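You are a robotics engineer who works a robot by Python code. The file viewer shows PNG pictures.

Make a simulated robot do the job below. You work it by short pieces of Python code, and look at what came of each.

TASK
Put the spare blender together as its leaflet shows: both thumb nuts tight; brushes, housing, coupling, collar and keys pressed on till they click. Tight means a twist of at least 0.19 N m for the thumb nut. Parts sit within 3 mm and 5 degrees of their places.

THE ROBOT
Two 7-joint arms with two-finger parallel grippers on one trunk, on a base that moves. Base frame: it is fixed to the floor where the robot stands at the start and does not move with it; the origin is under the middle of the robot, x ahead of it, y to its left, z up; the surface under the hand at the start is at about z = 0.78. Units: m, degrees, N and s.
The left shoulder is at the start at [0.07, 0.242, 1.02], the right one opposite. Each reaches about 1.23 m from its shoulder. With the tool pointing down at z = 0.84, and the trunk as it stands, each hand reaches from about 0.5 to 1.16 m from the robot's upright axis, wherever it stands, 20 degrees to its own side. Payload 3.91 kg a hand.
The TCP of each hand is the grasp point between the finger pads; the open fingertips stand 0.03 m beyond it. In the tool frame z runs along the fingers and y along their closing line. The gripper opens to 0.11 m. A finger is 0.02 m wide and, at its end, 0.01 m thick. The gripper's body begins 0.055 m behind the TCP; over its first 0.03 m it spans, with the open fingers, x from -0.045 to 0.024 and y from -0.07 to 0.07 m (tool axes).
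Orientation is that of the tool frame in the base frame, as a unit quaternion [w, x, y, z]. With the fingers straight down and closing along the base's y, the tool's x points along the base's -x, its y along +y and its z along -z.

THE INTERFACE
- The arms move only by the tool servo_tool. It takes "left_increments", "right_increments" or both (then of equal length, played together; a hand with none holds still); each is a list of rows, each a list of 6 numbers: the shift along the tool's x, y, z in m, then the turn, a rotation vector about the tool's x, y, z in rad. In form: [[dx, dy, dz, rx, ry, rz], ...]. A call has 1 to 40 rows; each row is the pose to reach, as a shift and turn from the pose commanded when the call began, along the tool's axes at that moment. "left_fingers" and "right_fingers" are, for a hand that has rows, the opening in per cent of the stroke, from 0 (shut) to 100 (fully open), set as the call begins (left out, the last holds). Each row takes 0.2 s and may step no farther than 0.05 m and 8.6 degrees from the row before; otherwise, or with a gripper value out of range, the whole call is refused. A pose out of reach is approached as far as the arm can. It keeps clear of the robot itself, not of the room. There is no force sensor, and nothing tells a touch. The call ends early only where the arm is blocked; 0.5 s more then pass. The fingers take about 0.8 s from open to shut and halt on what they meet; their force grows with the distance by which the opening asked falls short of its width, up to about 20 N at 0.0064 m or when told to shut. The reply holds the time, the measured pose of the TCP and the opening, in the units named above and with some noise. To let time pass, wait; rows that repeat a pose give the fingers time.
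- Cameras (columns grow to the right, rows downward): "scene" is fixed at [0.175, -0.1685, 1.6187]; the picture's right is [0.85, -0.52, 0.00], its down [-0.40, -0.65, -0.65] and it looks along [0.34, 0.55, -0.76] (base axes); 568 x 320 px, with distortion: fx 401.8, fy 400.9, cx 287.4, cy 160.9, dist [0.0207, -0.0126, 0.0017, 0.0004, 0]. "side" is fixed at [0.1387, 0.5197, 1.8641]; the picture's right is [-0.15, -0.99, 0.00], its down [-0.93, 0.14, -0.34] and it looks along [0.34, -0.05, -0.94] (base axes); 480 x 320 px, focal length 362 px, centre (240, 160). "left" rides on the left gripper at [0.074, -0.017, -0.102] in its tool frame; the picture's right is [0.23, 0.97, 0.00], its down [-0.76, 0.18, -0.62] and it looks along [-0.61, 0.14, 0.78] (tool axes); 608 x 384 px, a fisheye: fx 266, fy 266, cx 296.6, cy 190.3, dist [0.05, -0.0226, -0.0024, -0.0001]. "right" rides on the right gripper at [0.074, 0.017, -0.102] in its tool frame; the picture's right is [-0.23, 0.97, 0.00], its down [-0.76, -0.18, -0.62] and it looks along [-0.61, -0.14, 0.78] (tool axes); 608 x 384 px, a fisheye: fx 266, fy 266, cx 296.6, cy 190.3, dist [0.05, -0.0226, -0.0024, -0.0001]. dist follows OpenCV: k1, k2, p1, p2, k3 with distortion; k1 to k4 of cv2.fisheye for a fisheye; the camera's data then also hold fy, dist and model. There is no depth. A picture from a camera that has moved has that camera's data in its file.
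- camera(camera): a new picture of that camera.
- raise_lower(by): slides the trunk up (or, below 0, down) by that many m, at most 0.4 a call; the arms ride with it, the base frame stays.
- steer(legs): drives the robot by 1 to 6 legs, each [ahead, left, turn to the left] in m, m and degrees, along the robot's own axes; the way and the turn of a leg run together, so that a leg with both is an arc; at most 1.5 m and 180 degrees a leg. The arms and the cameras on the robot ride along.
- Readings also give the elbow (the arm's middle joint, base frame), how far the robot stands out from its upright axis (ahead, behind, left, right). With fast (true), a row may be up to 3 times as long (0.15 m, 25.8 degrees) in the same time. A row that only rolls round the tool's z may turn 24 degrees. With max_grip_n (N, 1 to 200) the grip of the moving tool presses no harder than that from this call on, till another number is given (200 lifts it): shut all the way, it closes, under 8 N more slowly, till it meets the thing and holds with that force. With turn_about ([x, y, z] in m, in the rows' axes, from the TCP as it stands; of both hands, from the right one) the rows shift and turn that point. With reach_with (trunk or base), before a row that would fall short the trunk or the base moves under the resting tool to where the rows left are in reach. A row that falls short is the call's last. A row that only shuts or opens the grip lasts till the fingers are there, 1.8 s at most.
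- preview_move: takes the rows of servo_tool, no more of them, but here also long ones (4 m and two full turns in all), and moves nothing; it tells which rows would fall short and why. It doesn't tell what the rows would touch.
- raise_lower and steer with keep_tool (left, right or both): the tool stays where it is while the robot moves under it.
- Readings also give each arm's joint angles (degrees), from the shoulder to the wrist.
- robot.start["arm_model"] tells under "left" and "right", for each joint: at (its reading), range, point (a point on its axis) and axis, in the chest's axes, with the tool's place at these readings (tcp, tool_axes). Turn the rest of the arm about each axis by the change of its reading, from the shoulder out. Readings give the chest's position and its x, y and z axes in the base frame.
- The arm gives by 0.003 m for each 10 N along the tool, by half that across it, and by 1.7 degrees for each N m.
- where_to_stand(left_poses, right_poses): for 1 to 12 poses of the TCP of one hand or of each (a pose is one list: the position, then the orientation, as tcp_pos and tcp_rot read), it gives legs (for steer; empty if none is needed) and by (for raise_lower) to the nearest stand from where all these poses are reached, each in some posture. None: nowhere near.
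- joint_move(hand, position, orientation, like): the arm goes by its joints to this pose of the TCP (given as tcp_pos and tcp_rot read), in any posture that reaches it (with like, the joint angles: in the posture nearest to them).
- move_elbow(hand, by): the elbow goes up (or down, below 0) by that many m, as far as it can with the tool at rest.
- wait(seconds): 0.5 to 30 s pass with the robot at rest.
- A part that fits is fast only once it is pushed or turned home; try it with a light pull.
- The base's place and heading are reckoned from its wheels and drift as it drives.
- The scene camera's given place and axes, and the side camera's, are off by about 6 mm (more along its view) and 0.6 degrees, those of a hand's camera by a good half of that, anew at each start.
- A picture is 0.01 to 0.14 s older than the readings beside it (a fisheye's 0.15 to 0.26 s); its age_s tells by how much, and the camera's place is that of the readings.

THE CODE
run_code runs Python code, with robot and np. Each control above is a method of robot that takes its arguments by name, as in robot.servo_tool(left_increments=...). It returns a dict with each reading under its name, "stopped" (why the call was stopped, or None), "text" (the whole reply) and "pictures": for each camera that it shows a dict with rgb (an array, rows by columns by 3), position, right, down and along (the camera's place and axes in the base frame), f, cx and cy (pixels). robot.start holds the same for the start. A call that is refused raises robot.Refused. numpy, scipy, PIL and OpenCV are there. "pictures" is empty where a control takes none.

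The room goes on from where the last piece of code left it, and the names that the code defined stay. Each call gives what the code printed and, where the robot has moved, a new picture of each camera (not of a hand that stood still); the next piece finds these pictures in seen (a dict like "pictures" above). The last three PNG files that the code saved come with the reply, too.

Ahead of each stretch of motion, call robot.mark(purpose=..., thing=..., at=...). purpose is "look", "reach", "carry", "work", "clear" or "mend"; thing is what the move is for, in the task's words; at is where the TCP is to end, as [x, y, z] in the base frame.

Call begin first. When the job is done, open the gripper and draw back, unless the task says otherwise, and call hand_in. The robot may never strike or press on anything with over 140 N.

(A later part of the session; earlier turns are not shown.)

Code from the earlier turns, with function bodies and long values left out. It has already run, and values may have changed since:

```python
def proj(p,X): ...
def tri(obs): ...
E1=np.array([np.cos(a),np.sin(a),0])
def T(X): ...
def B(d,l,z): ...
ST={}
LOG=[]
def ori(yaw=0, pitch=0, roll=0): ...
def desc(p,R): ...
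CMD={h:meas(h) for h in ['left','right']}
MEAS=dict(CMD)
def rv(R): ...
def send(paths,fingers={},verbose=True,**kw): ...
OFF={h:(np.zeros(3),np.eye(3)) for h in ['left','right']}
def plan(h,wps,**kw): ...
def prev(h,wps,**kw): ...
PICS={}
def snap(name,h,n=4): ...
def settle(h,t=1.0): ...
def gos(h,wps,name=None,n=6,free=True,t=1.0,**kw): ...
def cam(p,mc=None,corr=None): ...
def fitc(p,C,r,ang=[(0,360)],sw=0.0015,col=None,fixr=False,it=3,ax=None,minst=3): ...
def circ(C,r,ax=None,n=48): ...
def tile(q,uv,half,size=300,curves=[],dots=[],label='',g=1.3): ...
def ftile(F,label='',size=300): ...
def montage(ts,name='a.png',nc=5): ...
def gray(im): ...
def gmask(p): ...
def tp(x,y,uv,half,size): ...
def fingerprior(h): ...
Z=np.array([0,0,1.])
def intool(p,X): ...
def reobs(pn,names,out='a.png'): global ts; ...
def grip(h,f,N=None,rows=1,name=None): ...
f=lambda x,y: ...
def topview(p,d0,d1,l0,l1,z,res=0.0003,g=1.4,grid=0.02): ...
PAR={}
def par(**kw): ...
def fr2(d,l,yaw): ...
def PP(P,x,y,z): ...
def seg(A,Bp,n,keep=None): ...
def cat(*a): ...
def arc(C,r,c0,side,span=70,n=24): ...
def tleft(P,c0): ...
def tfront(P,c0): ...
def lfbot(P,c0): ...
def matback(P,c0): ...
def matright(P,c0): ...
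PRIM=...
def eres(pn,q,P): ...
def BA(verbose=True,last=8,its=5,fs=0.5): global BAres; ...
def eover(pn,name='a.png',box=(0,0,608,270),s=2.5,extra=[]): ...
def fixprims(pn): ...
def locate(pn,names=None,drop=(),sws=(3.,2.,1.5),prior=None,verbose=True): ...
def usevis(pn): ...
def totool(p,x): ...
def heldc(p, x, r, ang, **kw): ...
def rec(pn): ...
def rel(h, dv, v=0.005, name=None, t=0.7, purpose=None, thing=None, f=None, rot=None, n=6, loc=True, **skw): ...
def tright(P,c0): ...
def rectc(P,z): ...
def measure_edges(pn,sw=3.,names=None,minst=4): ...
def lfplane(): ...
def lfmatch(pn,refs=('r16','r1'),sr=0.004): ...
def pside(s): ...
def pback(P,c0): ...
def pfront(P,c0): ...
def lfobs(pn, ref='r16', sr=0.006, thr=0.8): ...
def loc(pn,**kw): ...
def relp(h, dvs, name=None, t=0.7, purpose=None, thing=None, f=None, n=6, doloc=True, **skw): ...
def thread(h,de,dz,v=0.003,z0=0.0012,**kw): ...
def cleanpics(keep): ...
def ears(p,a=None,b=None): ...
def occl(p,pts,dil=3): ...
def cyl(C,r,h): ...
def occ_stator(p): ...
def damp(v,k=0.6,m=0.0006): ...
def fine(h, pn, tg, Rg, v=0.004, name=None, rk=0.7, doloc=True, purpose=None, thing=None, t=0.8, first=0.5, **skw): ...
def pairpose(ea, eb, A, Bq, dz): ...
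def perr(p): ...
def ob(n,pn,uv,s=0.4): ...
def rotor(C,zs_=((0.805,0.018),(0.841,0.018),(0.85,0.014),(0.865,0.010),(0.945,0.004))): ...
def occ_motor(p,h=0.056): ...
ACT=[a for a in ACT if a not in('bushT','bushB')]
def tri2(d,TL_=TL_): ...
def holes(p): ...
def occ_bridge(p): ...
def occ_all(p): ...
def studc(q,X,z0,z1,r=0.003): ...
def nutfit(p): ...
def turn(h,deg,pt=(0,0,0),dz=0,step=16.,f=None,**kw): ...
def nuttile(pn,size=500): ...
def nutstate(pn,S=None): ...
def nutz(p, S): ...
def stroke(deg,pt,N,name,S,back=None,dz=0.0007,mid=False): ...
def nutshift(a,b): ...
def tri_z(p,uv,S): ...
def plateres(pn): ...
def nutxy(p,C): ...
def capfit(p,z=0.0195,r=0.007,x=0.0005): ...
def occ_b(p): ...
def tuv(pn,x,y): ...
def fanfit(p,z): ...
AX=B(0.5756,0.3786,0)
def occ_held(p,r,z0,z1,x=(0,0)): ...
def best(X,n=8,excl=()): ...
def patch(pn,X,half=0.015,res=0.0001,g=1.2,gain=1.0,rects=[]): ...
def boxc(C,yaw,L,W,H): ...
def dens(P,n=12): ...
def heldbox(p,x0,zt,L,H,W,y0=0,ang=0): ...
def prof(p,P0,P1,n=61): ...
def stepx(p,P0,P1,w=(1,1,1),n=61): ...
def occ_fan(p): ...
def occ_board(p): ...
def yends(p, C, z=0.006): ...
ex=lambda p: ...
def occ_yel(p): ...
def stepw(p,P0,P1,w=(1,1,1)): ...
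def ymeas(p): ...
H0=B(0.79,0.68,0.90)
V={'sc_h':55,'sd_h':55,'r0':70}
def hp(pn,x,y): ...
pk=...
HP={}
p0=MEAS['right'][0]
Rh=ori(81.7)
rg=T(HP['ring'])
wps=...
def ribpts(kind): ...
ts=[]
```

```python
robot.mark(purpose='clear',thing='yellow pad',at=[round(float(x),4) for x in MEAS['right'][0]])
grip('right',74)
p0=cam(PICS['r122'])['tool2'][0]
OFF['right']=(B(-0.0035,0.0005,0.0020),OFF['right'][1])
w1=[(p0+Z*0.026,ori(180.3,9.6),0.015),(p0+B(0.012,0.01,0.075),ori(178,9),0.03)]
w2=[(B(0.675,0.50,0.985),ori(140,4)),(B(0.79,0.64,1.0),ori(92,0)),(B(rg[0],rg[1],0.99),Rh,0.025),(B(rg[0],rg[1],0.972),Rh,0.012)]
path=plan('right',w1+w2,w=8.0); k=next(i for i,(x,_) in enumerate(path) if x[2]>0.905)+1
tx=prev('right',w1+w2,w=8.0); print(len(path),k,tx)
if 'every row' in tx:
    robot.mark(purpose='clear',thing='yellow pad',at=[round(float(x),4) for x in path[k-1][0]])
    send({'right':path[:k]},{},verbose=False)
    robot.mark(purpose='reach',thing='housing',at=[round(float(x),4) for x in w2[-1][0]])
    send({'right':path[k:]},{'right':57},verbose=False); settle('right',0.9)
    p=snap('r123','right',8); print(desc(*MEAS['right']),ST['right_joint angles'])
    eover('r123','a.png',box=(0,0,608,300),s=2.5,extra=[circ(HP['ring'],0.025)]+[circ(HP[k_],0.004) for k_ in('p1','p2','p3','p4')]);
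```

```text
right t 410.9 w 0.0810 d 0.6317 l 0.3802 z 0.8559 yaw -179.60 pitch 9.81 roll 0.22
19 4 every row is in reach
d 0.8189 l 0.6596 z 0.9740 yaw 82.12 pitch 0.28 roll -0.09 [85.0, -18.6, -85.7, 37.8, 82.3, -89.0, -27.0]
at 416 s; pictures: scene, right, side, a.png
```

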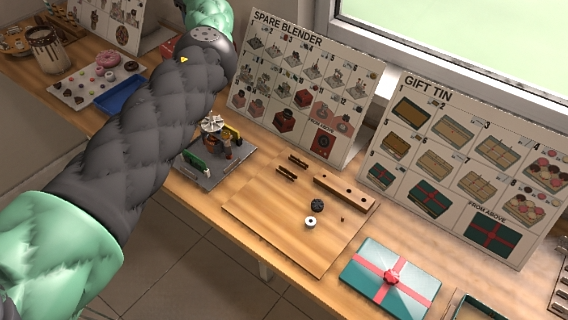

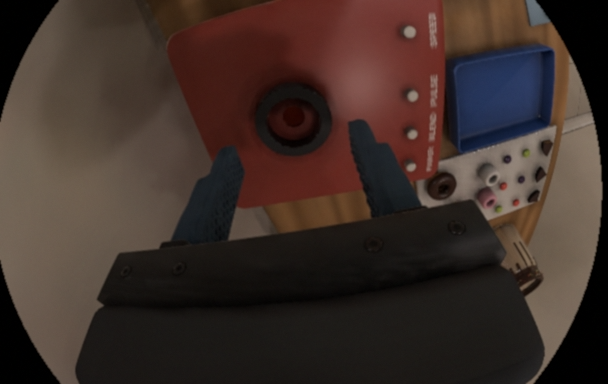

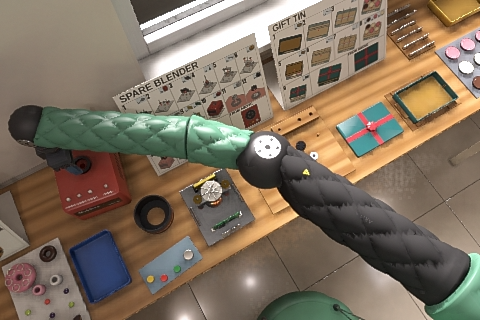

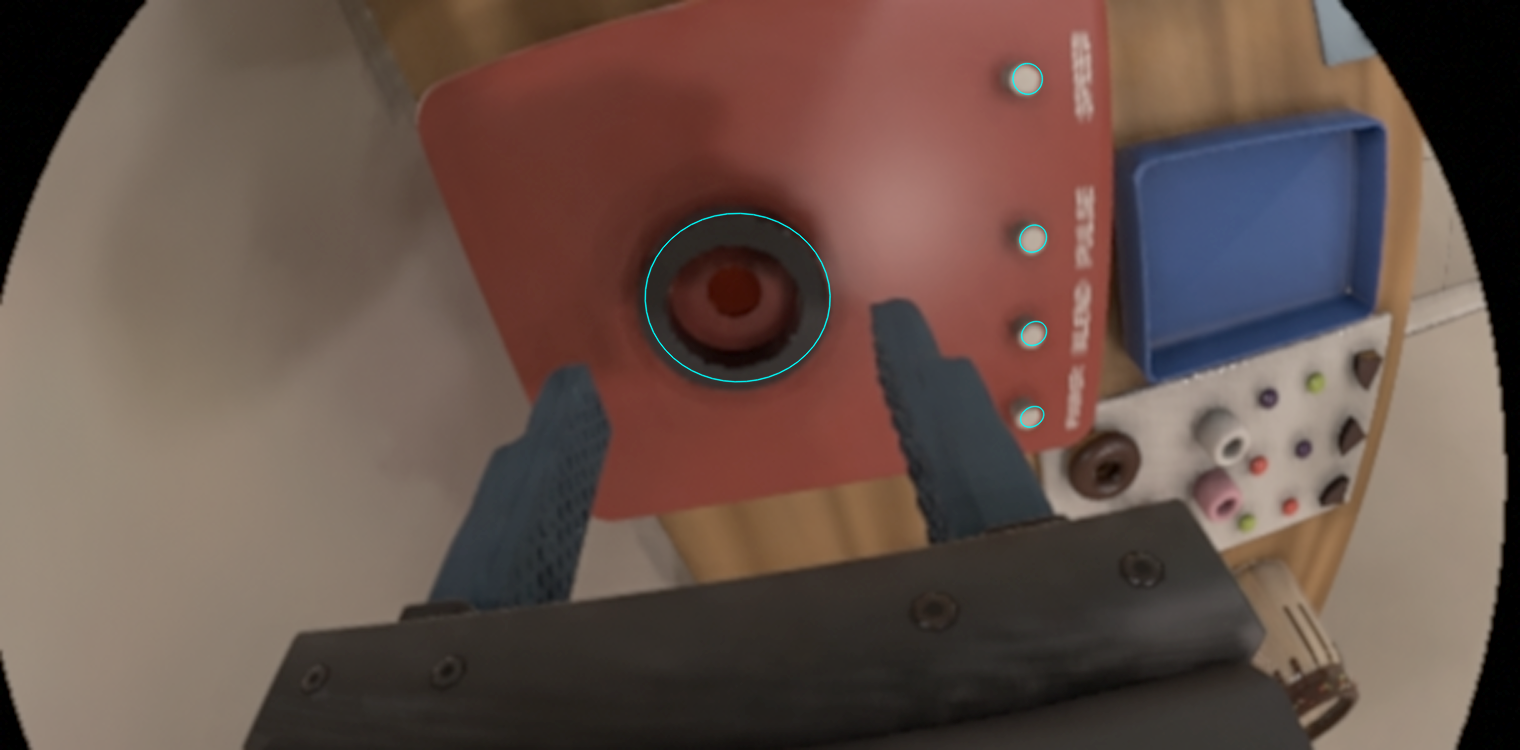

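```python
p=PICS['r123']; p['corr']=np.zeros(6); p['prims']=[]
ts=[]
Fo=fitc(p,HP['ring'],0.025,sw=0.002,col=(1,-1,0)); Fi=fitc(p,HP['ring'],0.0175,sw=0.002,col=(1,-1,0),ang=[(180,360)]); Fh=fitc(p,HP['ring']-Z*0.012,0.007,sw=0.002)
for n,F in (('outer',Fo),('inner',Fi),('hole',Fh)): print(n,np.round(T(F['C']),4),round(F['r']*1e3,2),round(F['rms'],2),F['n']); ts.append(ftile(F,n,400))
for k_ in('p1','p2','p3','p4'):
    F=fitc(p,HP[k_],0.0037,sw=0.0012,col=(0,1,1)); print(k_,np.round(T(F['C']),4),round(F['r']*1e3,2),round(F['rms'],2),F['n']); ts.append(ftile(F,k_,400))
montage(ts,'a.png',4)
```

```text
numpy/_core/fromnumeric.py:3860: RuntimeWarning: Mean of empty slice.
  return _methods._mean(a, axis=axis, dtype=dtype,
numpy/_core/_methods.py:144: RuntimeWarning: invalid value encountered in scalar divide
  ret = ret.dtype.type(ret / rcount)
outer [0.8194 0.6597 0.9096] 26.37 0.27 90
inner [0.8179 0.6585 0.9096] 17.5 nan 0
hole [0.8195 0.6602 0.8976] 7.94 0.11 90
p1 [13.4016 -5.7947  0.907 ] 14244.01 0.0 1
p2 [0.7387 0.6971 0.9063] 3.7 nan 0
p3 [0.7345 0.6678 0.9054] 3.7 nan 0
p4 [0.7278 0.624  0.9062] 3.7 nan 0
at 416 s; pictures: a.png
```

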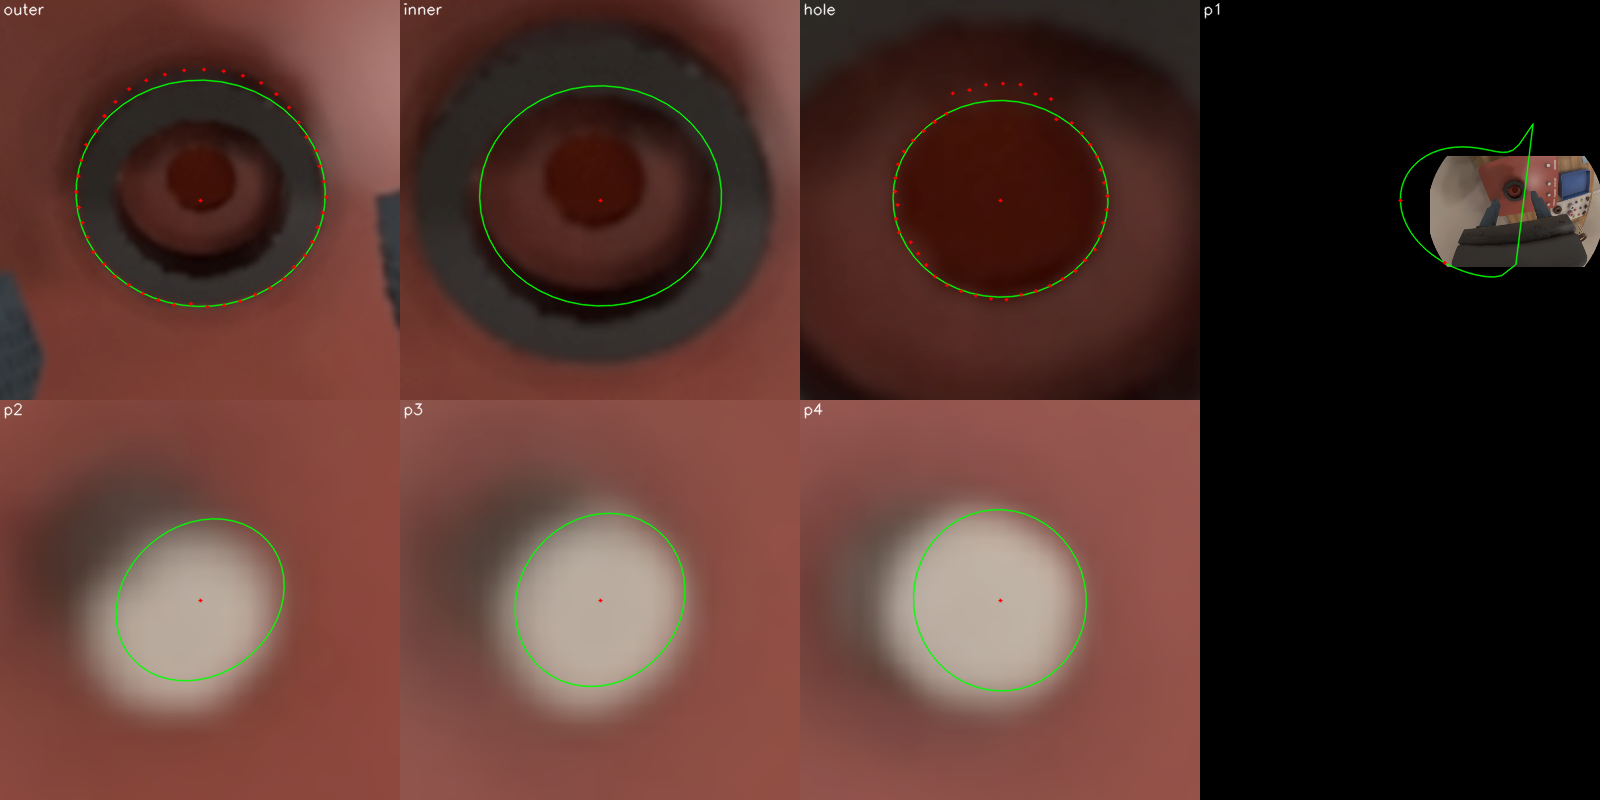

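```python
def hfit(p,HPx,out='a.png',verbose=True,hole=True):
    ts=[]; r={}
    t,R=cam(p)['tool2']; a0=np.degrees(np.arctan2(*(T(R[:,0])[1::-1])))  # direction of tool +x in the table frame
    far=[(a0+100,a0+260)]
    r['outer']=fitc(p,HPx['ring'],0.026,sw=0.002,col=(1,0,0),ang=far,fixr=True)
    r['inner']=fitc(p,HPx['ring'],0.0177,sw=0.002,col=(0,1,1),ang=[(a0+110,a0+250)],fixr=True,minst=1.5)
    if hole: r['hole']=fitc(p,HPx['ring']-Z*0.012,0.008,sw=0.0015,col=(1,1,1),ang=[(a0+35,a0+325)],minst=1.5)
    for k_ in('p1','p2','p3','p4'):
        uv=proj(cam(p),HPx[k_])
        if uv[1]<8 or gmask(p)[int(uv[1]),int(uv[0])]==0: continue
        r[k_]=fitc(p,HPx[k_],0.004,sw=0.0018,col=(0,-1,-1))
    for n,F in r.items():
        F['x']=intool(p,F['C'])
        if verbose: print(n.ljust(6),np.round(T(F['C']),4),np.round(F['x']*1e3,2),'r',round(F['r']*1e3,2),round(F['rms'],2),F['n'])
        ts.append(ftile(F,n,300))
    montage(ts,out,4); return r
H123=hfit(PICS['r123'],HP,'b.png')
RC=B(0.8194,0.6600,0.9096)
p=fine('right','r123',RC+Z*0.0205,ori(81.8),v=0.009,name='r124',purpose='reach',thing='housing',t=0.8)
p['corr']=np.zeros(6); p['prims']=[]; print(desc(*cam(p)['tool2']))
HP2=dict(HP,ring=RC); H124=hfit(p,HP2)
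```

```text
outer  [0.8195 0.6602 0.9096] [-0.37 -0.4  64.43] r 26.0 0.12 40
inner  [0.8193 0.6609 0.9096] [-1.04 -0.18 64.43] r 17.7 0.27 35
hole   [0.8195 0.6602 0.8976] [-0.3  -0.48 76.43] r 7.93 0.09 71
p2     [0.7396 0.6979 0.9063] [-26.77  83.86  67.69] r 3.94 0.07 90
p3     [0.7349 0.6682 0.9054] [ 3.27 84.5  68.41] r 3.98 0.04 90
p4     [0.7287 0.6242 0.9062] [47.75 84.58 67.43] r 3.99 0.07 90
right t 418.8 w 0.0629
d 0.8192 l 0.6603 z 0.9302 yaw 81.61 pitch 0.09 roll -0.03
outer  [0.82   0.6604 0.9096] [-0.11 -0.77 20.63] r 26.0 0.09 40
inner  [0.8201 0.661  0.9096] [-0.71 -0.81 20.63] r 17.7 0.18 35
hole   [0.8202 0.6608 0.8976] [-0.57 -0.92 32.63] r 7.67 0.11 63
p2     [0.7403 0.6978 0.9063] [-25.46  83.51  23.93] r 4.05 0.11 90
p3     [0.7355 0.6685 0.9054] [ 4.18 84.02 24.76] r 4.03 0.09 90
p4     [0.7294 0.6245 0.9062] [48.62 83.66 23.92] r 4.0 0.06 90
at 419 s; pictures: scene, right, side, b.png, a.png
```

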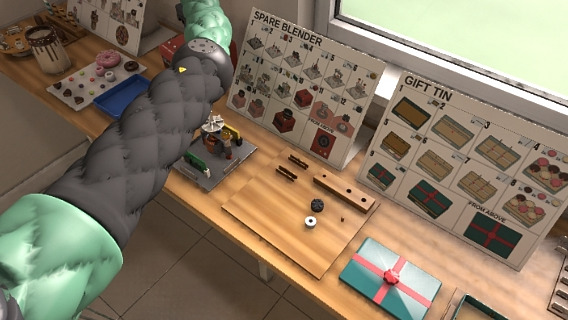

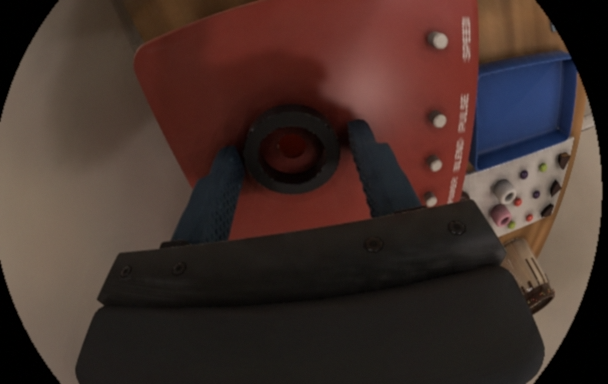

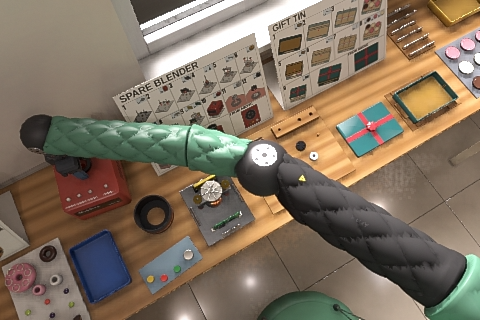

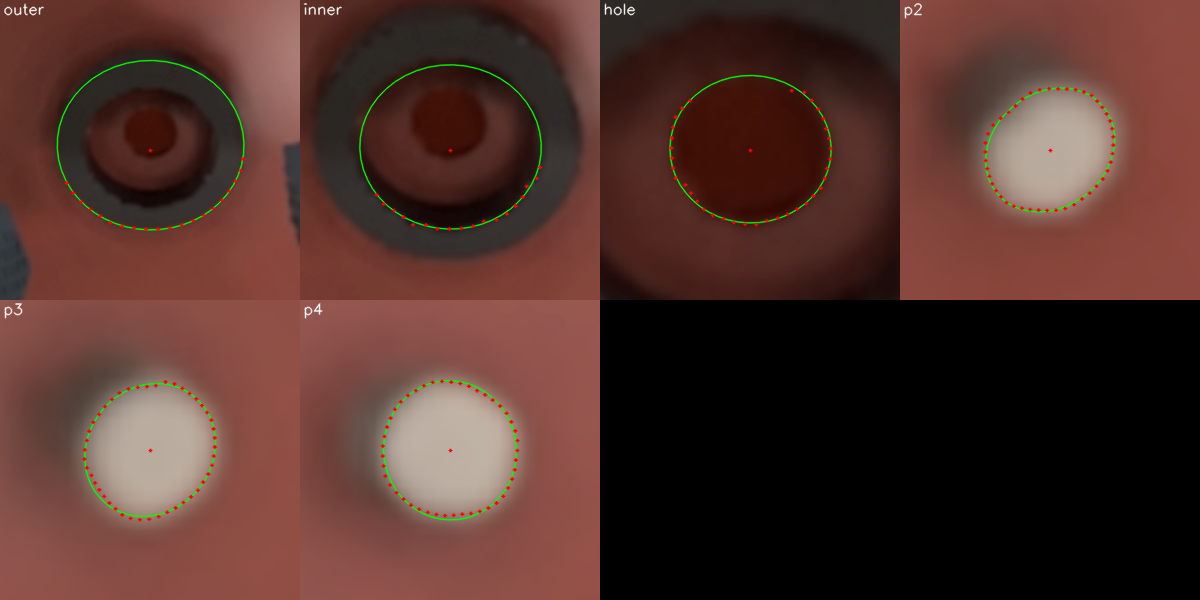

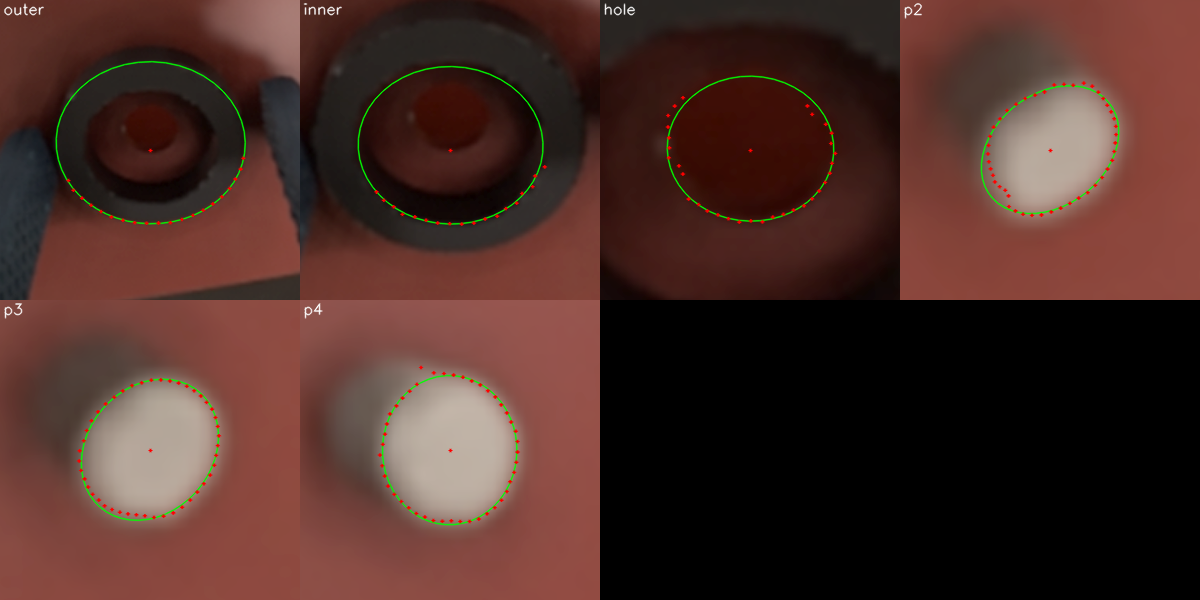

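```python
robot.mark(purpose='reach',thing='housing',at=[round(float(x),4) for x in MEAS['right'][0]])
grip('right',0,20,name='r125')
HT={k_:np.array(v) for k_,v in {'ring':[-0.0002,0,0.0206],'p1':[-0.0555,0.0843,0.0242],'p2':[-0.0255,0.0843,0.0242],'p3':[0.0043,0.0844,0.0242],'p4':[0.0486,0.0845,0.0242]}.items()}
def hheld(p,out='a.png',**kw):
    p.setdefault('corr',np.zeros(6)); t,R=cam(p)['tool2']; r={}; ts=[]
    r['outer']=heldc(p,HT['ring'],0.026,[(115,245)],sw=0.002,col=(1,0,0),fixr=True)
    r['inner']=heldc(p,HT['ring'],0.0177,[(110,250)],sw=0.002,col=(0,1,1),fixr=True,minst=1.5)
    for k_ in('p2','p3','p4'): r[k_]=heldc(p,HT[k_],0.004,[(0,360)],sw=0.0018,col=(0,-1,-1))
    for n,F in r.items(): print(n.ljust(6),np.round(F['x']*1e3,2),'r',round(F['r']*1e3,2),round(F['rms'],2),F['n']); ts.append(ftile(F,n,300))
    montage(ts,out,5); return r
print('r124'); hheld(PICS['r124']); print('r125'); hheld(PICS['r125'])
p=relp('right',[(0,0,0.002),(0,0,0.006),(0,0,0.012),(0,0,0.018)],name='r126',doloc=False,purpose='carry',thing='housing',t=0.8)
hheld(p);
```

```text
STOPPED time_s: 419.7
left_tcp_pos: [0.0167, 1.0459, 1.2164]
left_tcp_rot: [0.0, -0.172, 0.985, -0.001]
left_grip_width: 0.11
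left_joint angles: [-64.1, 79.2, 91.6, 118.7, 98.9, -115.7, 19.9]
left_elbow: [-0.4358, 0.9961, 1.1931]
right_tcp_pos: [0.5268, 0.9069, 0.93]
right_tcp_rot: [-0.001, 0.781, -0.625, 0.001]
right_grip_width: 0.0505
right_joint angles: [82.2, -19.3, -86.2, 36.2, 80.3, -87.2, -27.4]
right_elbow: [0.3567, 0.4224, 1.1547]
right joints allow a turn about the tool's z of: [200.0, -140.0]
trunk travel left (down, up): [-0.666, 0.274]
robot x, y, heading: [-0.1801, 0.2611, 19.9]
stands out: [0.945, 0.27, 0.864, 0.321]
chest position: [-0.175, 0.2715, 1.2193]
chest axes: [[0.9407, 0.3391, -0.0076], [-0.3392, 0.9407, -0.0074], [0.0046, 0.0095, 0.9999]]
stopped in row 1 (right hand): the arm was blocked; the commanded pose is now the measured one
right t 420.2 w 0.0524 d 0.8170 l 0.6586 z 0.9313 yaw 81.63 pitch -0.05 roll 0.16
r124
outer  [-0.04 -0.78 20.6 ] r 26.0 0.08 33
inner  [-0.67 -0.79 20.6 ] r 17.7 0.2 35
p2     [-25.67  83.65  24.2 ] r 4.06 0.11 90
p3     [ 4.48 83.73 24.2 ] r 4.01 0.09 90
p4     [48.57 83.81 24.2 ] r 4.01 0.06 90
r125
outer  [-0.19  1.17 20.6 ] r 26.0 0.06 33
inner  [-1.02  1.16 20.6 ] r 17.7 0.28 35
p2     [-25.68  85.64  24.2 ] r 4.01 0.1 90
p3     [ 4.43 85.53 24.2 ] r 3.99 0.07 90
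p4     [48.6  85.47 24.2 ] r 4.02 0.05 90
right t 422.8 d 0.8181 l 0.6575 z 0.9486 yaw 81.63 pitch -0.09 roll -0.15 w 0.0512 off [-3.5 -0.8  4.5]
outer  [-0.2  0.  20.6] r 26.0 nan 0
inner  [-0.29  1.21 20.6 ] r 17.7 0.46 25
p2     [-25.5  84.3  24.2] r 4.0 nan 0
p3     [ 3.48 84.48 24.2 ] r 5.65 0.2 15
p4     [49.46 85.14 24.2 ] r 5.17 0.51 23
at 423 s; pictures: scene, right, side, a.png
```

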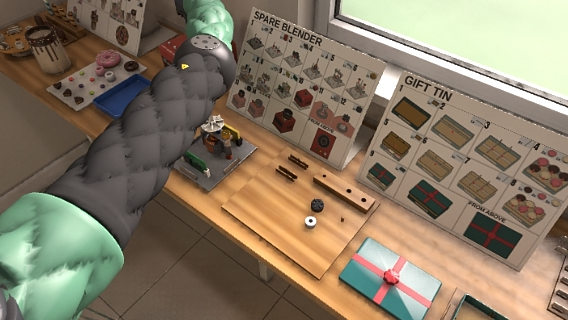

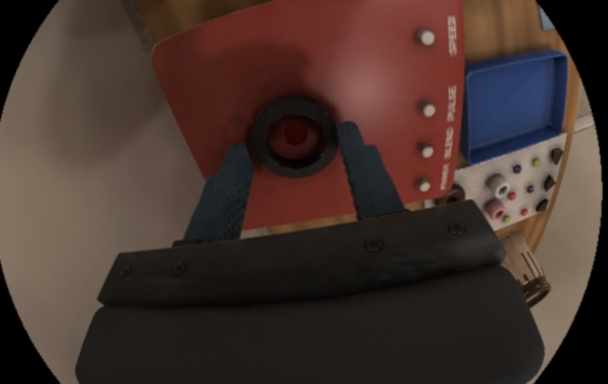

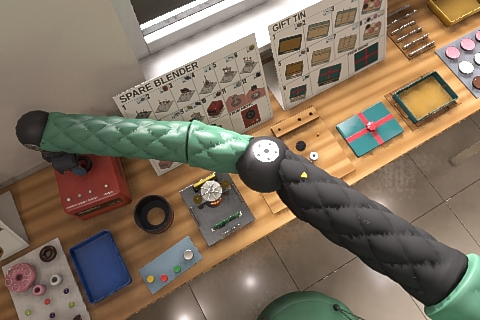

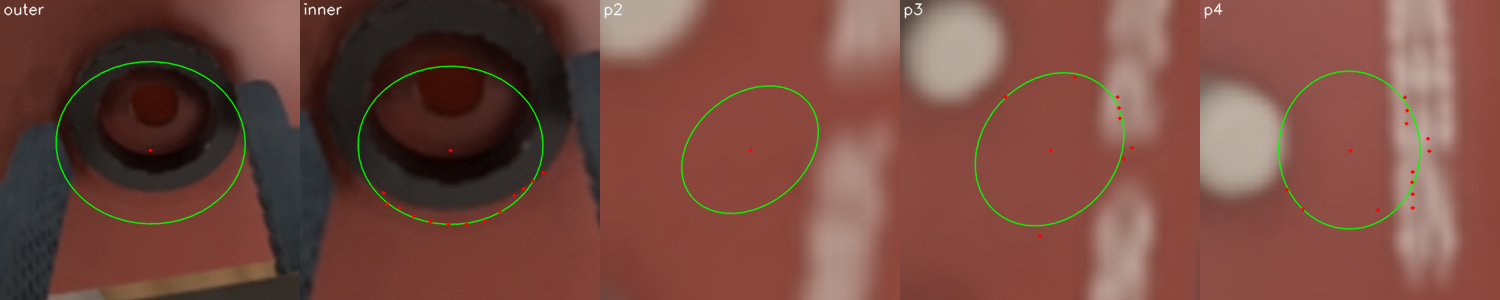

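```python
for pn in ('r124','r125','r126'):
    p=PICS[pn]; p.setdefault('corr',np.zeros(6)); print(pn,desc(*cam(p)['tool2']),p['w'])
HP2={'ring':B(0.8175,0.6595,0.9096),'p1':B(0.7425,0.7275,0.906),'p2':B(0.738,0.697,0.906),'p3':B(0.7335,0.6675,0.906),'p4':B(0.727,0.6235,0.906)}
print('r126'); hfit(PICS['r126'],HP2,'b.png')
for l_ in LOG[-8:]: print({k:l_[k] for k in ('time_s','right_grip_width','right_tcp_pos','right_joint angles','chest position','stopped') if k in l_})
s1=snap('sc_h2','scene',8); s2=snap('sd_h2','side',8)
montage([tile(cam(s2),proj(cam(s2),B(0.80,0.65,1.05)),80,800,g=1.5),tile(cam(s1),proj(cam(s1),B(0.80,0.65,0.9)),80,800,g=1.5)],'a.png')
```

```text
r124 d 0.8192 l 0.6603 z 0.9302 yaw 81.61 pitch 0.09 roll -0.03 0.0629
r125 d 0.8170 l 0.6586 z 0.9313 yaw 81.63 pitch -0.05 roll 0.16 0.0524
r126 d 0.8181 l 0.6575 z 0.9486 yaw 81.63 pitch -0.09 roll -0.15 0.0512
r126
outer  [0.8178 0.6593 0.9096] [-1.83  0.7  39.02] r 26.0 0.08 40
inner  [0.8181 0.6598 0.9096] [-2.39  0.5  39.02] r 17.7 0.25 35
hole   [0.8179 0.6593 0.8976] [-1.84  0.6  51.02] r 7.94 0.11 65
p2     [0.7376 0.6967 0.906 ] [-27.17  85.48  42.37] r 4.04 0.04 90
p3     [0.7333 0.6668 0.906 ] [ 3.02 85.4  42.42] r 3.92 0.06 90
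p4     [0.7269 0.623  0.906 ] [47.35 85.33 42.48] r 3.98 0.05 90
{'time_s': 415.6, 'right_grip_width': 0.0628, 'right_tcp_pos': [0.5265, 0.9089, 0.9733], 'right_joint angles': [85.0, -18.7, -85.7, 37.7, 82.3, -89.0, -27.1], 'chest position': [-0.1747, 0.272, 1.2208], 'stopped': None}
{'time_s': 416.5, 'right_grip_width': 0.0628, 'right_tcp_pos': [0.5266, 0.9085, 0.9728], 'right_joint angles': [85.0, -18.6, -85.7, 37.8, 82.3, -89.0, -27.0], 'chest position': [-0.1749, 0.2722, 1.2208], 'stopped': None}
{'time_s': 418.0, 'right_grip_width': 0.0629, 'right_tcp_pos': [0.5276, 0.9084, 0.9306], 'right_joint angles': [82.1, -19.4, -86.2, 35.9, 80.4, -87.0, -27.6], 'chest position': [-0.1753, 0.2712, 1.2195], 'stopped': None}
{'time_s': 418.8, 'right_grip_width': 0.0629, 'right_tcp_pos': [0.5276, 0.9084, 0.9306], 'right_joint angles': [82.1, -19.5, -86.2, 35.7, 80.4, -87.1, -27.6], 'chest position': [-0.1754, 0.2711, 1.2194], 'stopped': None}
{'time_s': 419.7, 'right_grip_width': 0.0505, 'right_tcp_pos': [0.5268, 0.9069, 0.93], 'right_joint angles': [82.2, -19.3, -86.2, 36.2, 80.3, -87.2, -27.4], 'chest position': [-0.175, 0.2715, 1.2193], 'stopped': 'stopped in row 1 (right hand): the arm was blocked; the commanded pose is now the measured one'}
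{'time_s': 420.2, 'right_grip_width': 0.0524, 'right_tcp_pos': [0.5259, 0.9075, 0.932], 'right_joint angles': [82.2, -19.3, -86.2, 36.2, 80.4, -87.4, -27.4], 'chest position': [-0.1749, 0.2715, 1.2193], 'stopped': None}
{'time_s': 422.0, 'right_grip_width': 0.0512, 'right_tcp_pos': [0.5276, 0.9071, 0.9483], 'right_joint angles': [83.1, -18.9, -85.4, 37.0, 80.3, -88.4, -27.1], 'chest position': [-0.1748, 0.2714, 1.2193], 'stopped': None}
{'time_s': 422.8, 'right_grip_width': 0.0512, 'right_tcp_pos': [0.5277, 0.907, 0.9482], 'right_joint angles': [83.1, -18.9, -85.4, 37.0, 80.3, -88.4, -27.1], 'chest position': [-0.1748, 0.2715, 1.2193], 'stopped': None}
at 423 s; pictures: b.png, a.png
```

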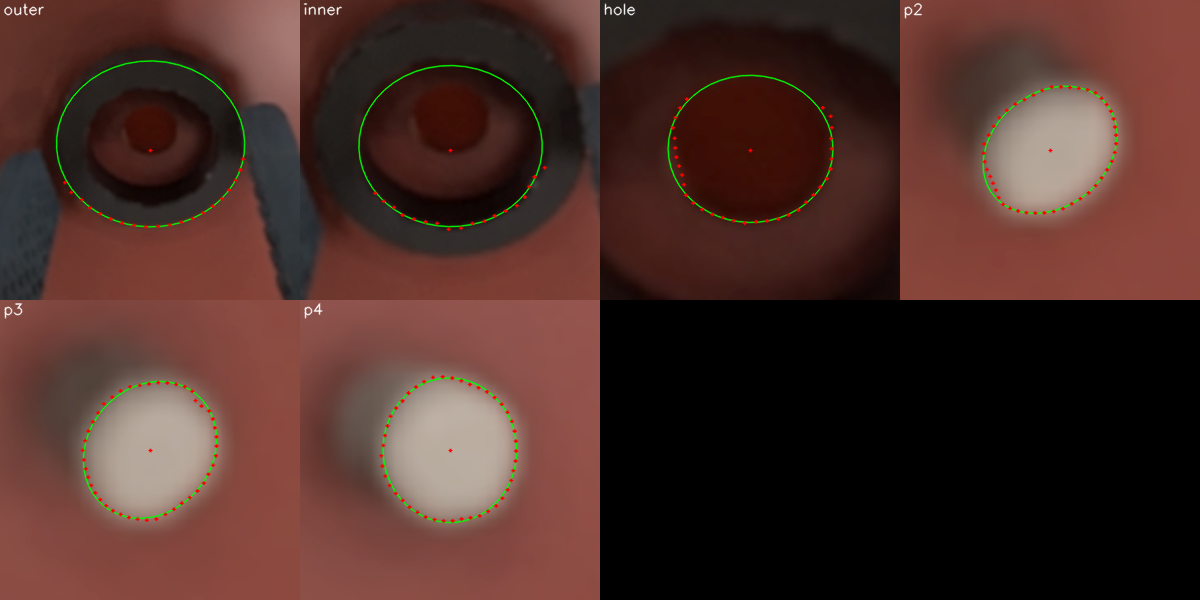

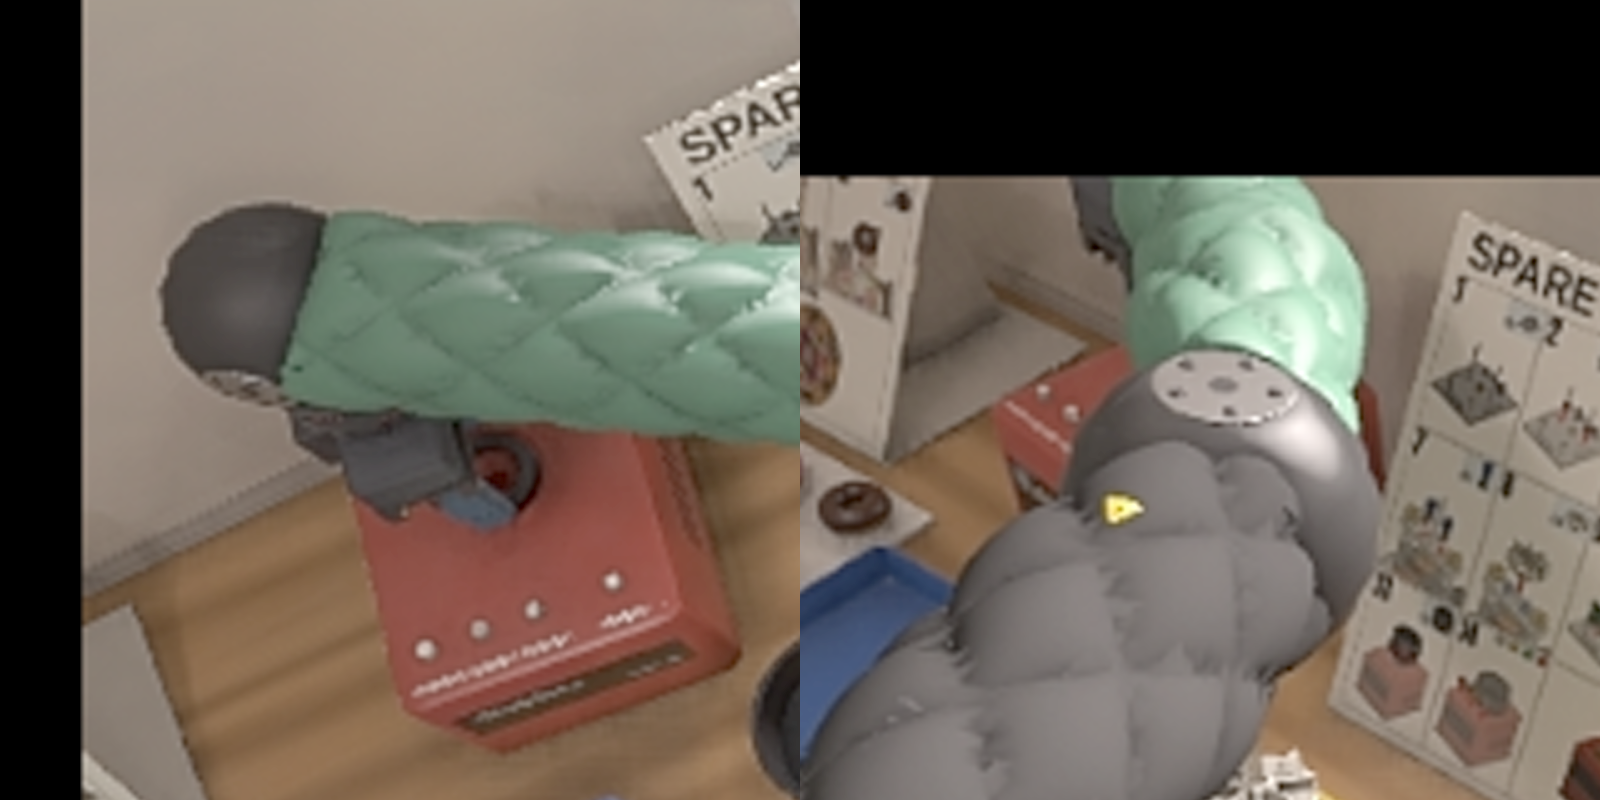

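```python
t,R=cam(PICS['r126'])['tool2']; RC=B(0.8178,0.6593,0.9096)
D=RC+Z*0.020-t; print(np.round(T(D)*1e3,2))
lat=np.r_[damp(D[:2]),0]; p0,Rc=CMD['right']
robot.mark(purpose='mend',thing='housing',at=[round(float(x),4) for x in RC+Z*0.02])
path=[(p0+lat*a_+Z*D[2]*b_,Rc) for a_,b_ in ((0.5,0.03),(1,0.1),(1,0.3),(1,0.6),(1,0.85),(1,1))]
r=send({'right':path},{'right':57},verbose=False); settle('right',0.7)
p=snap('r127','right',8); p['corr']=np.zeros(6); print(desc(*cam(p)['tool2']),p['w'],ST['right_joint angles'])
hheld(p);
```

```text
[ -0.35   1.84 -19.03]
d 0.8167 l 0.6595 z 0.9297 yaw 81.60 pitch -0.09 roll -0.00 0.0629 [81.8, -19.2, -85.5, 36.4, 79.5, -87.6, -27.3]
outer  [-0.64 -1.5  20.6 ] r 26.0 0.09 33
inner  [-1.47 -1.51 20.6 ] r 17.7 0.18 35
p2     [-26.07  83.14  24.2 ] r 4.01 0.12 90
p3     [ 4.11 83.02 24.2 ] r 4.02 0.05 90
p4     [48.31 82.88 24.2 ] r 3.94 0.04 90
at 425 s; pictures: scene, right, side, a.png
```

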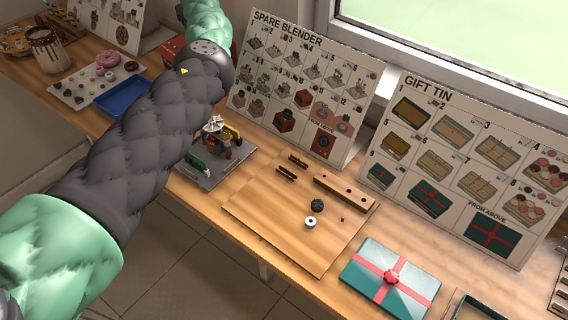

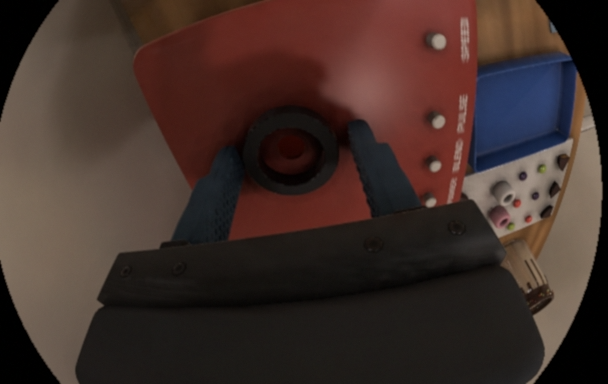

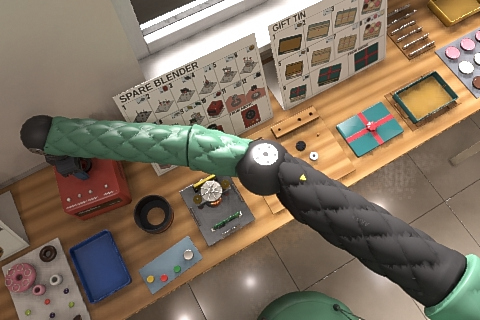

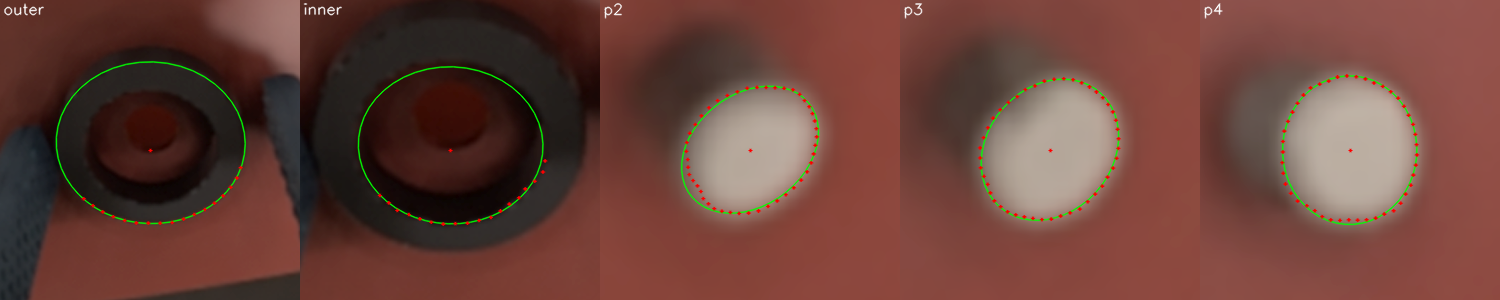

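```python
robot.mark(purpose='mend',thing='housing',at=[round(float(x),4) for x in MEAS['right'][0]])
p0,Rc=CMD['right']; dv=Rc@np.array([-0.0003,-0.0011,0])
r=send({'right':[(p0+dv*0.6,Rc)]+[(p0+dv,Rc)]*4},{'right':0},verbose=False,max_grip_n=6)
print(ST['time_s'],ST['right_grip_width'],r['stopped'])
if not r['stopped']:
    p=grip('right',0,200,name='r128'); print(ST['stopped']); hheld(p)
```

```text
427.3 0.0507 None
right t 428.6 w 0.0504 d 0.8187 l 0.6596 z 0.9299 yaw 81.80 pitch -0.07 roll -0.08
None
outer  [-1.05 -0.16 20.6 ] r 26.0 0.1 33
inner  [-1.97  0.34 20.6 ] r 17.7 0.21 35
p2     [-26.52  84.45  24.2 ] r 4.0 0.09 90
p3     [ 3.63 84.34 24.2 ] r 4.0 0.08 90
p4     [47.82 84.21 24.2 ] r 3.97 0.03 90
at 429 s; pictures: scene, right, side, a.png
```

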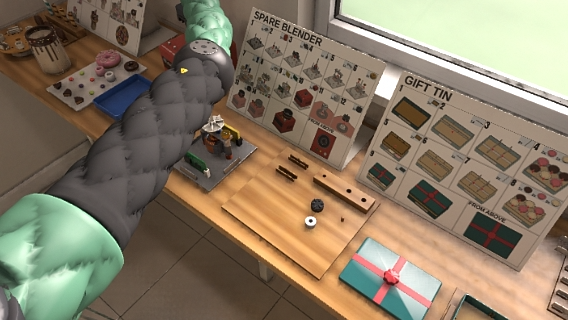

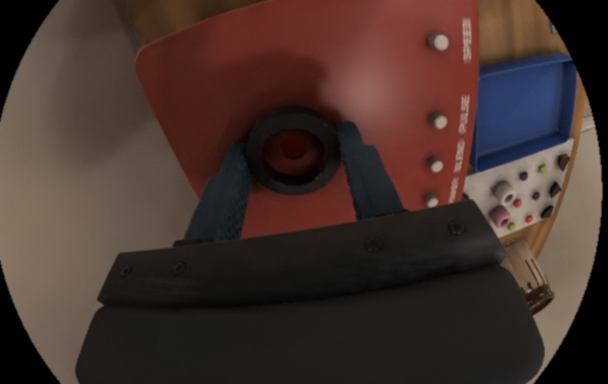

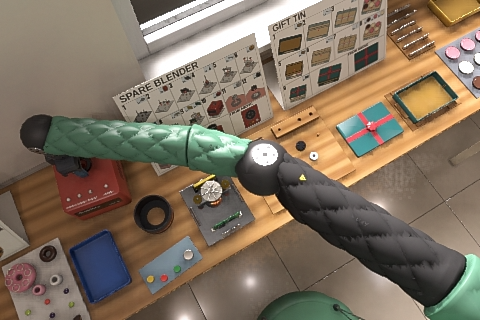

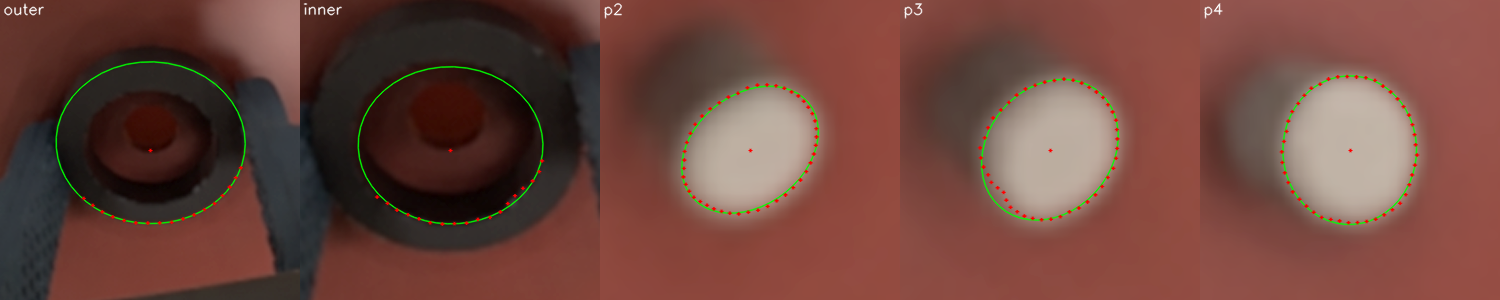

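```python
p=relp('right',[(0,0,0.002),(0,0,0.006),(-0.001,0,0.013),(-0.003,0,0.022)],name='r129',doloc=False,purpose='carry',thing='housing',t=0.8)
print(ST['stopped']); hheld(p);
```

```text
right t 430.7 d 0.8173 l 0.6591 z 0.9513 yaw 81.72 pitch -0.09 roll -0.17 w 0.0504 off [-2.3 -0.6  4.3]
None
outer  [-1.04 -0.1  20.6 ] r 26.0 0.09 33
inner  [-1.95  0.26 20.6 ] r 17.7 0.15 35
p2     [-26.48  84.4   24.2 ] r 4.0 0.1 90
p3     [ 3.66 84.34 24.2 ] r 4.01 0.08 90
p4     [47.79 84.19 24.2 ] r 3.99 0.04 90
at 431 s; pictures: scene, right, side, a.png
```

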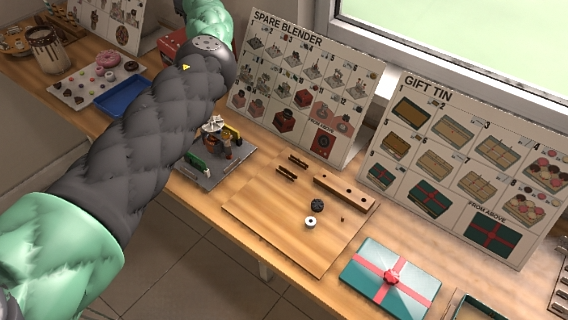

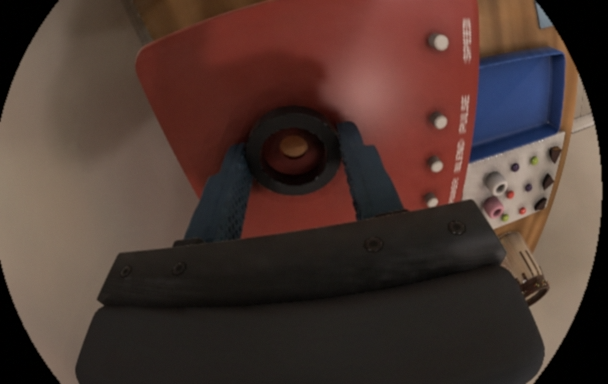

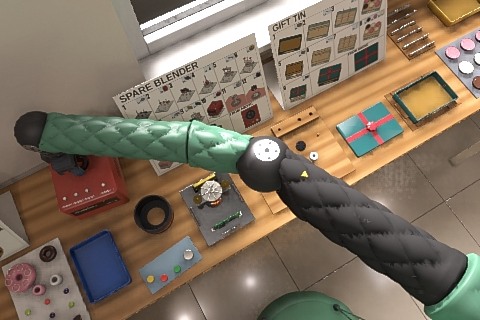

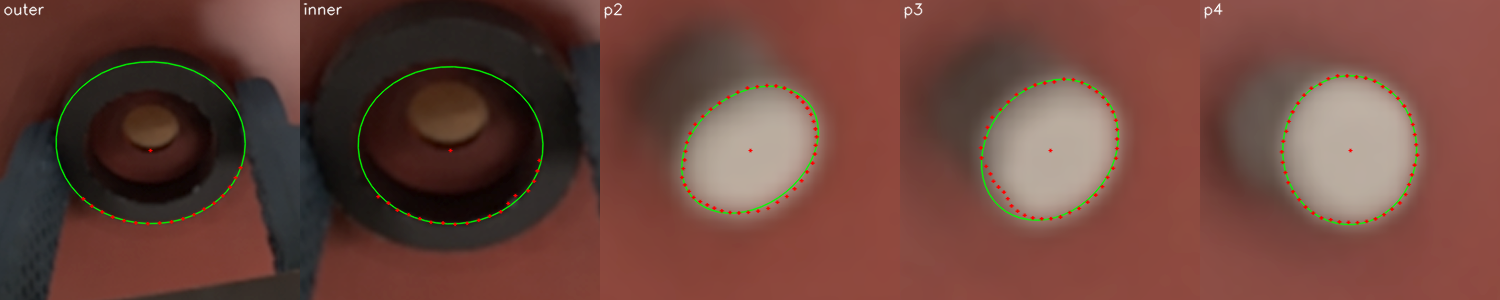

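```python
SR=np.array([-0.0011,-0.0001,0.0203]); SBH=np.array([-0.0011,-0.0001,0.149]); Rg=ori(90.25,-0.07,-0.08)
# the stop reset the commanded pose; offsets measured since then are carried over
o_now=MEAS['right'][0]-CMD['right'][0]; print(np.round(T(o_now)*1e3,1),np.round(np.degrees(T(rv(MEAS['right'][1]@CMD['right'][1].T))),2))
OFF['right']=(o_now+B(0.0,0.0003,-0.001),OFF['right'][1])
c=T(AX-Rg@np.r_[SR[:2],0])
wps=[(B(0.775,0.655,1.04),ori(83),0.03),(B(0.68,0.57,1.102),ori(87),0.035),(B(c[0]+0.002,c[1]+0.004,1.104),Rg,0.03),(B(c[0],c[1],1.08),Rg,0.012),(B(c[0],c[1],1.02),Rg,0.018),(B(c[0],c[1],0.985),Rg,0.011)]
tx=prev('right',wps); print(tx,len(plan('right',wps)))
def occ_house(p):
    P=[totool(p,[x-0.0011,y,z]) for x in(-0.081,0.081) for y in(-0.078,0.116) for z in(0.032,0.149)]
    t,R=cam(p)['tool2']; Q=np.concatenate([dens(np.array([totool(p,[x-0.0011,y,z]) for x,y in((-.081,-.078),(.081,-.078),(.081,.116),(-.081,.116),(-.081,-.078))])) for z in(0.032,0.149)])
    occl(p,Q,3)
if 'every row' in tx:
    p=gos('right',wps,'r130',purpose='carry',thing='housing',t=0.9)
    occ_house(p); loc('r130'); hheld(p,'b.png'); t,R=cam(p)['tool2']
    print('ring-axis',np.round(T(t+R@SR-AX)*1e3,2),'bottom-axis',np.round(T(t+R@SBH-AX)*1e3,2))
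    eover('r130','a.png',box=(0,0,608,300),s=2.5)
```

```text
[-2.3 -0.6  4.3] [-0.17 -0.21  0.02]
every row is in reach 25
right t 436.8 d 0.5722 l 0.3769 z 0.9855 yaw 90.33 pitch 0.15 roll -0.19 w 0.0504 | err mm [-3.33 -0.62  0.46] deg [ 0.22 -0.11  0.08] off [-5.6 -0.9  3.7] q [ 83  23 -86 111  84 -93  -4]
r130 vision: d 0.5714 l 0.3774 z 0.9858 yaw 90.34 pitch 0.16 roll -0.14 corr [-0.8   0.52  0.36] [0.   0.05 0.01] sd [0.27 0.35 0.32] med 0.06 n 63
   true-cmd [-6.4  -0.37  4.09] [-0.02 -0.01 -0.14] [82.8, 23.0, -86.4, 110.9, 83.5, -92.7, -3.9]
outer  [-1.18 -0.09 20.6 ] r 26.0 0.06 33
inner  [-1.65 -0.56 20.6 ] r 17.7 0.18 35
p2     [-26.57  84.25  24.2 ] r 4.07 0.09 90
p3     [ 3.62 84.16 24.2 ] r 3.98 0.08 90
p4     [47.8 84.  24.2] r 3.94 0.06 90
ring-axis [-4.0800e+00 -4.0000e-02  9.6552e+02] bottom-axis [-3.7700e+00  3.1000e-01  8.3682e+02]
at 437 s; pictures: scene, right, side, b.png, a.png
```

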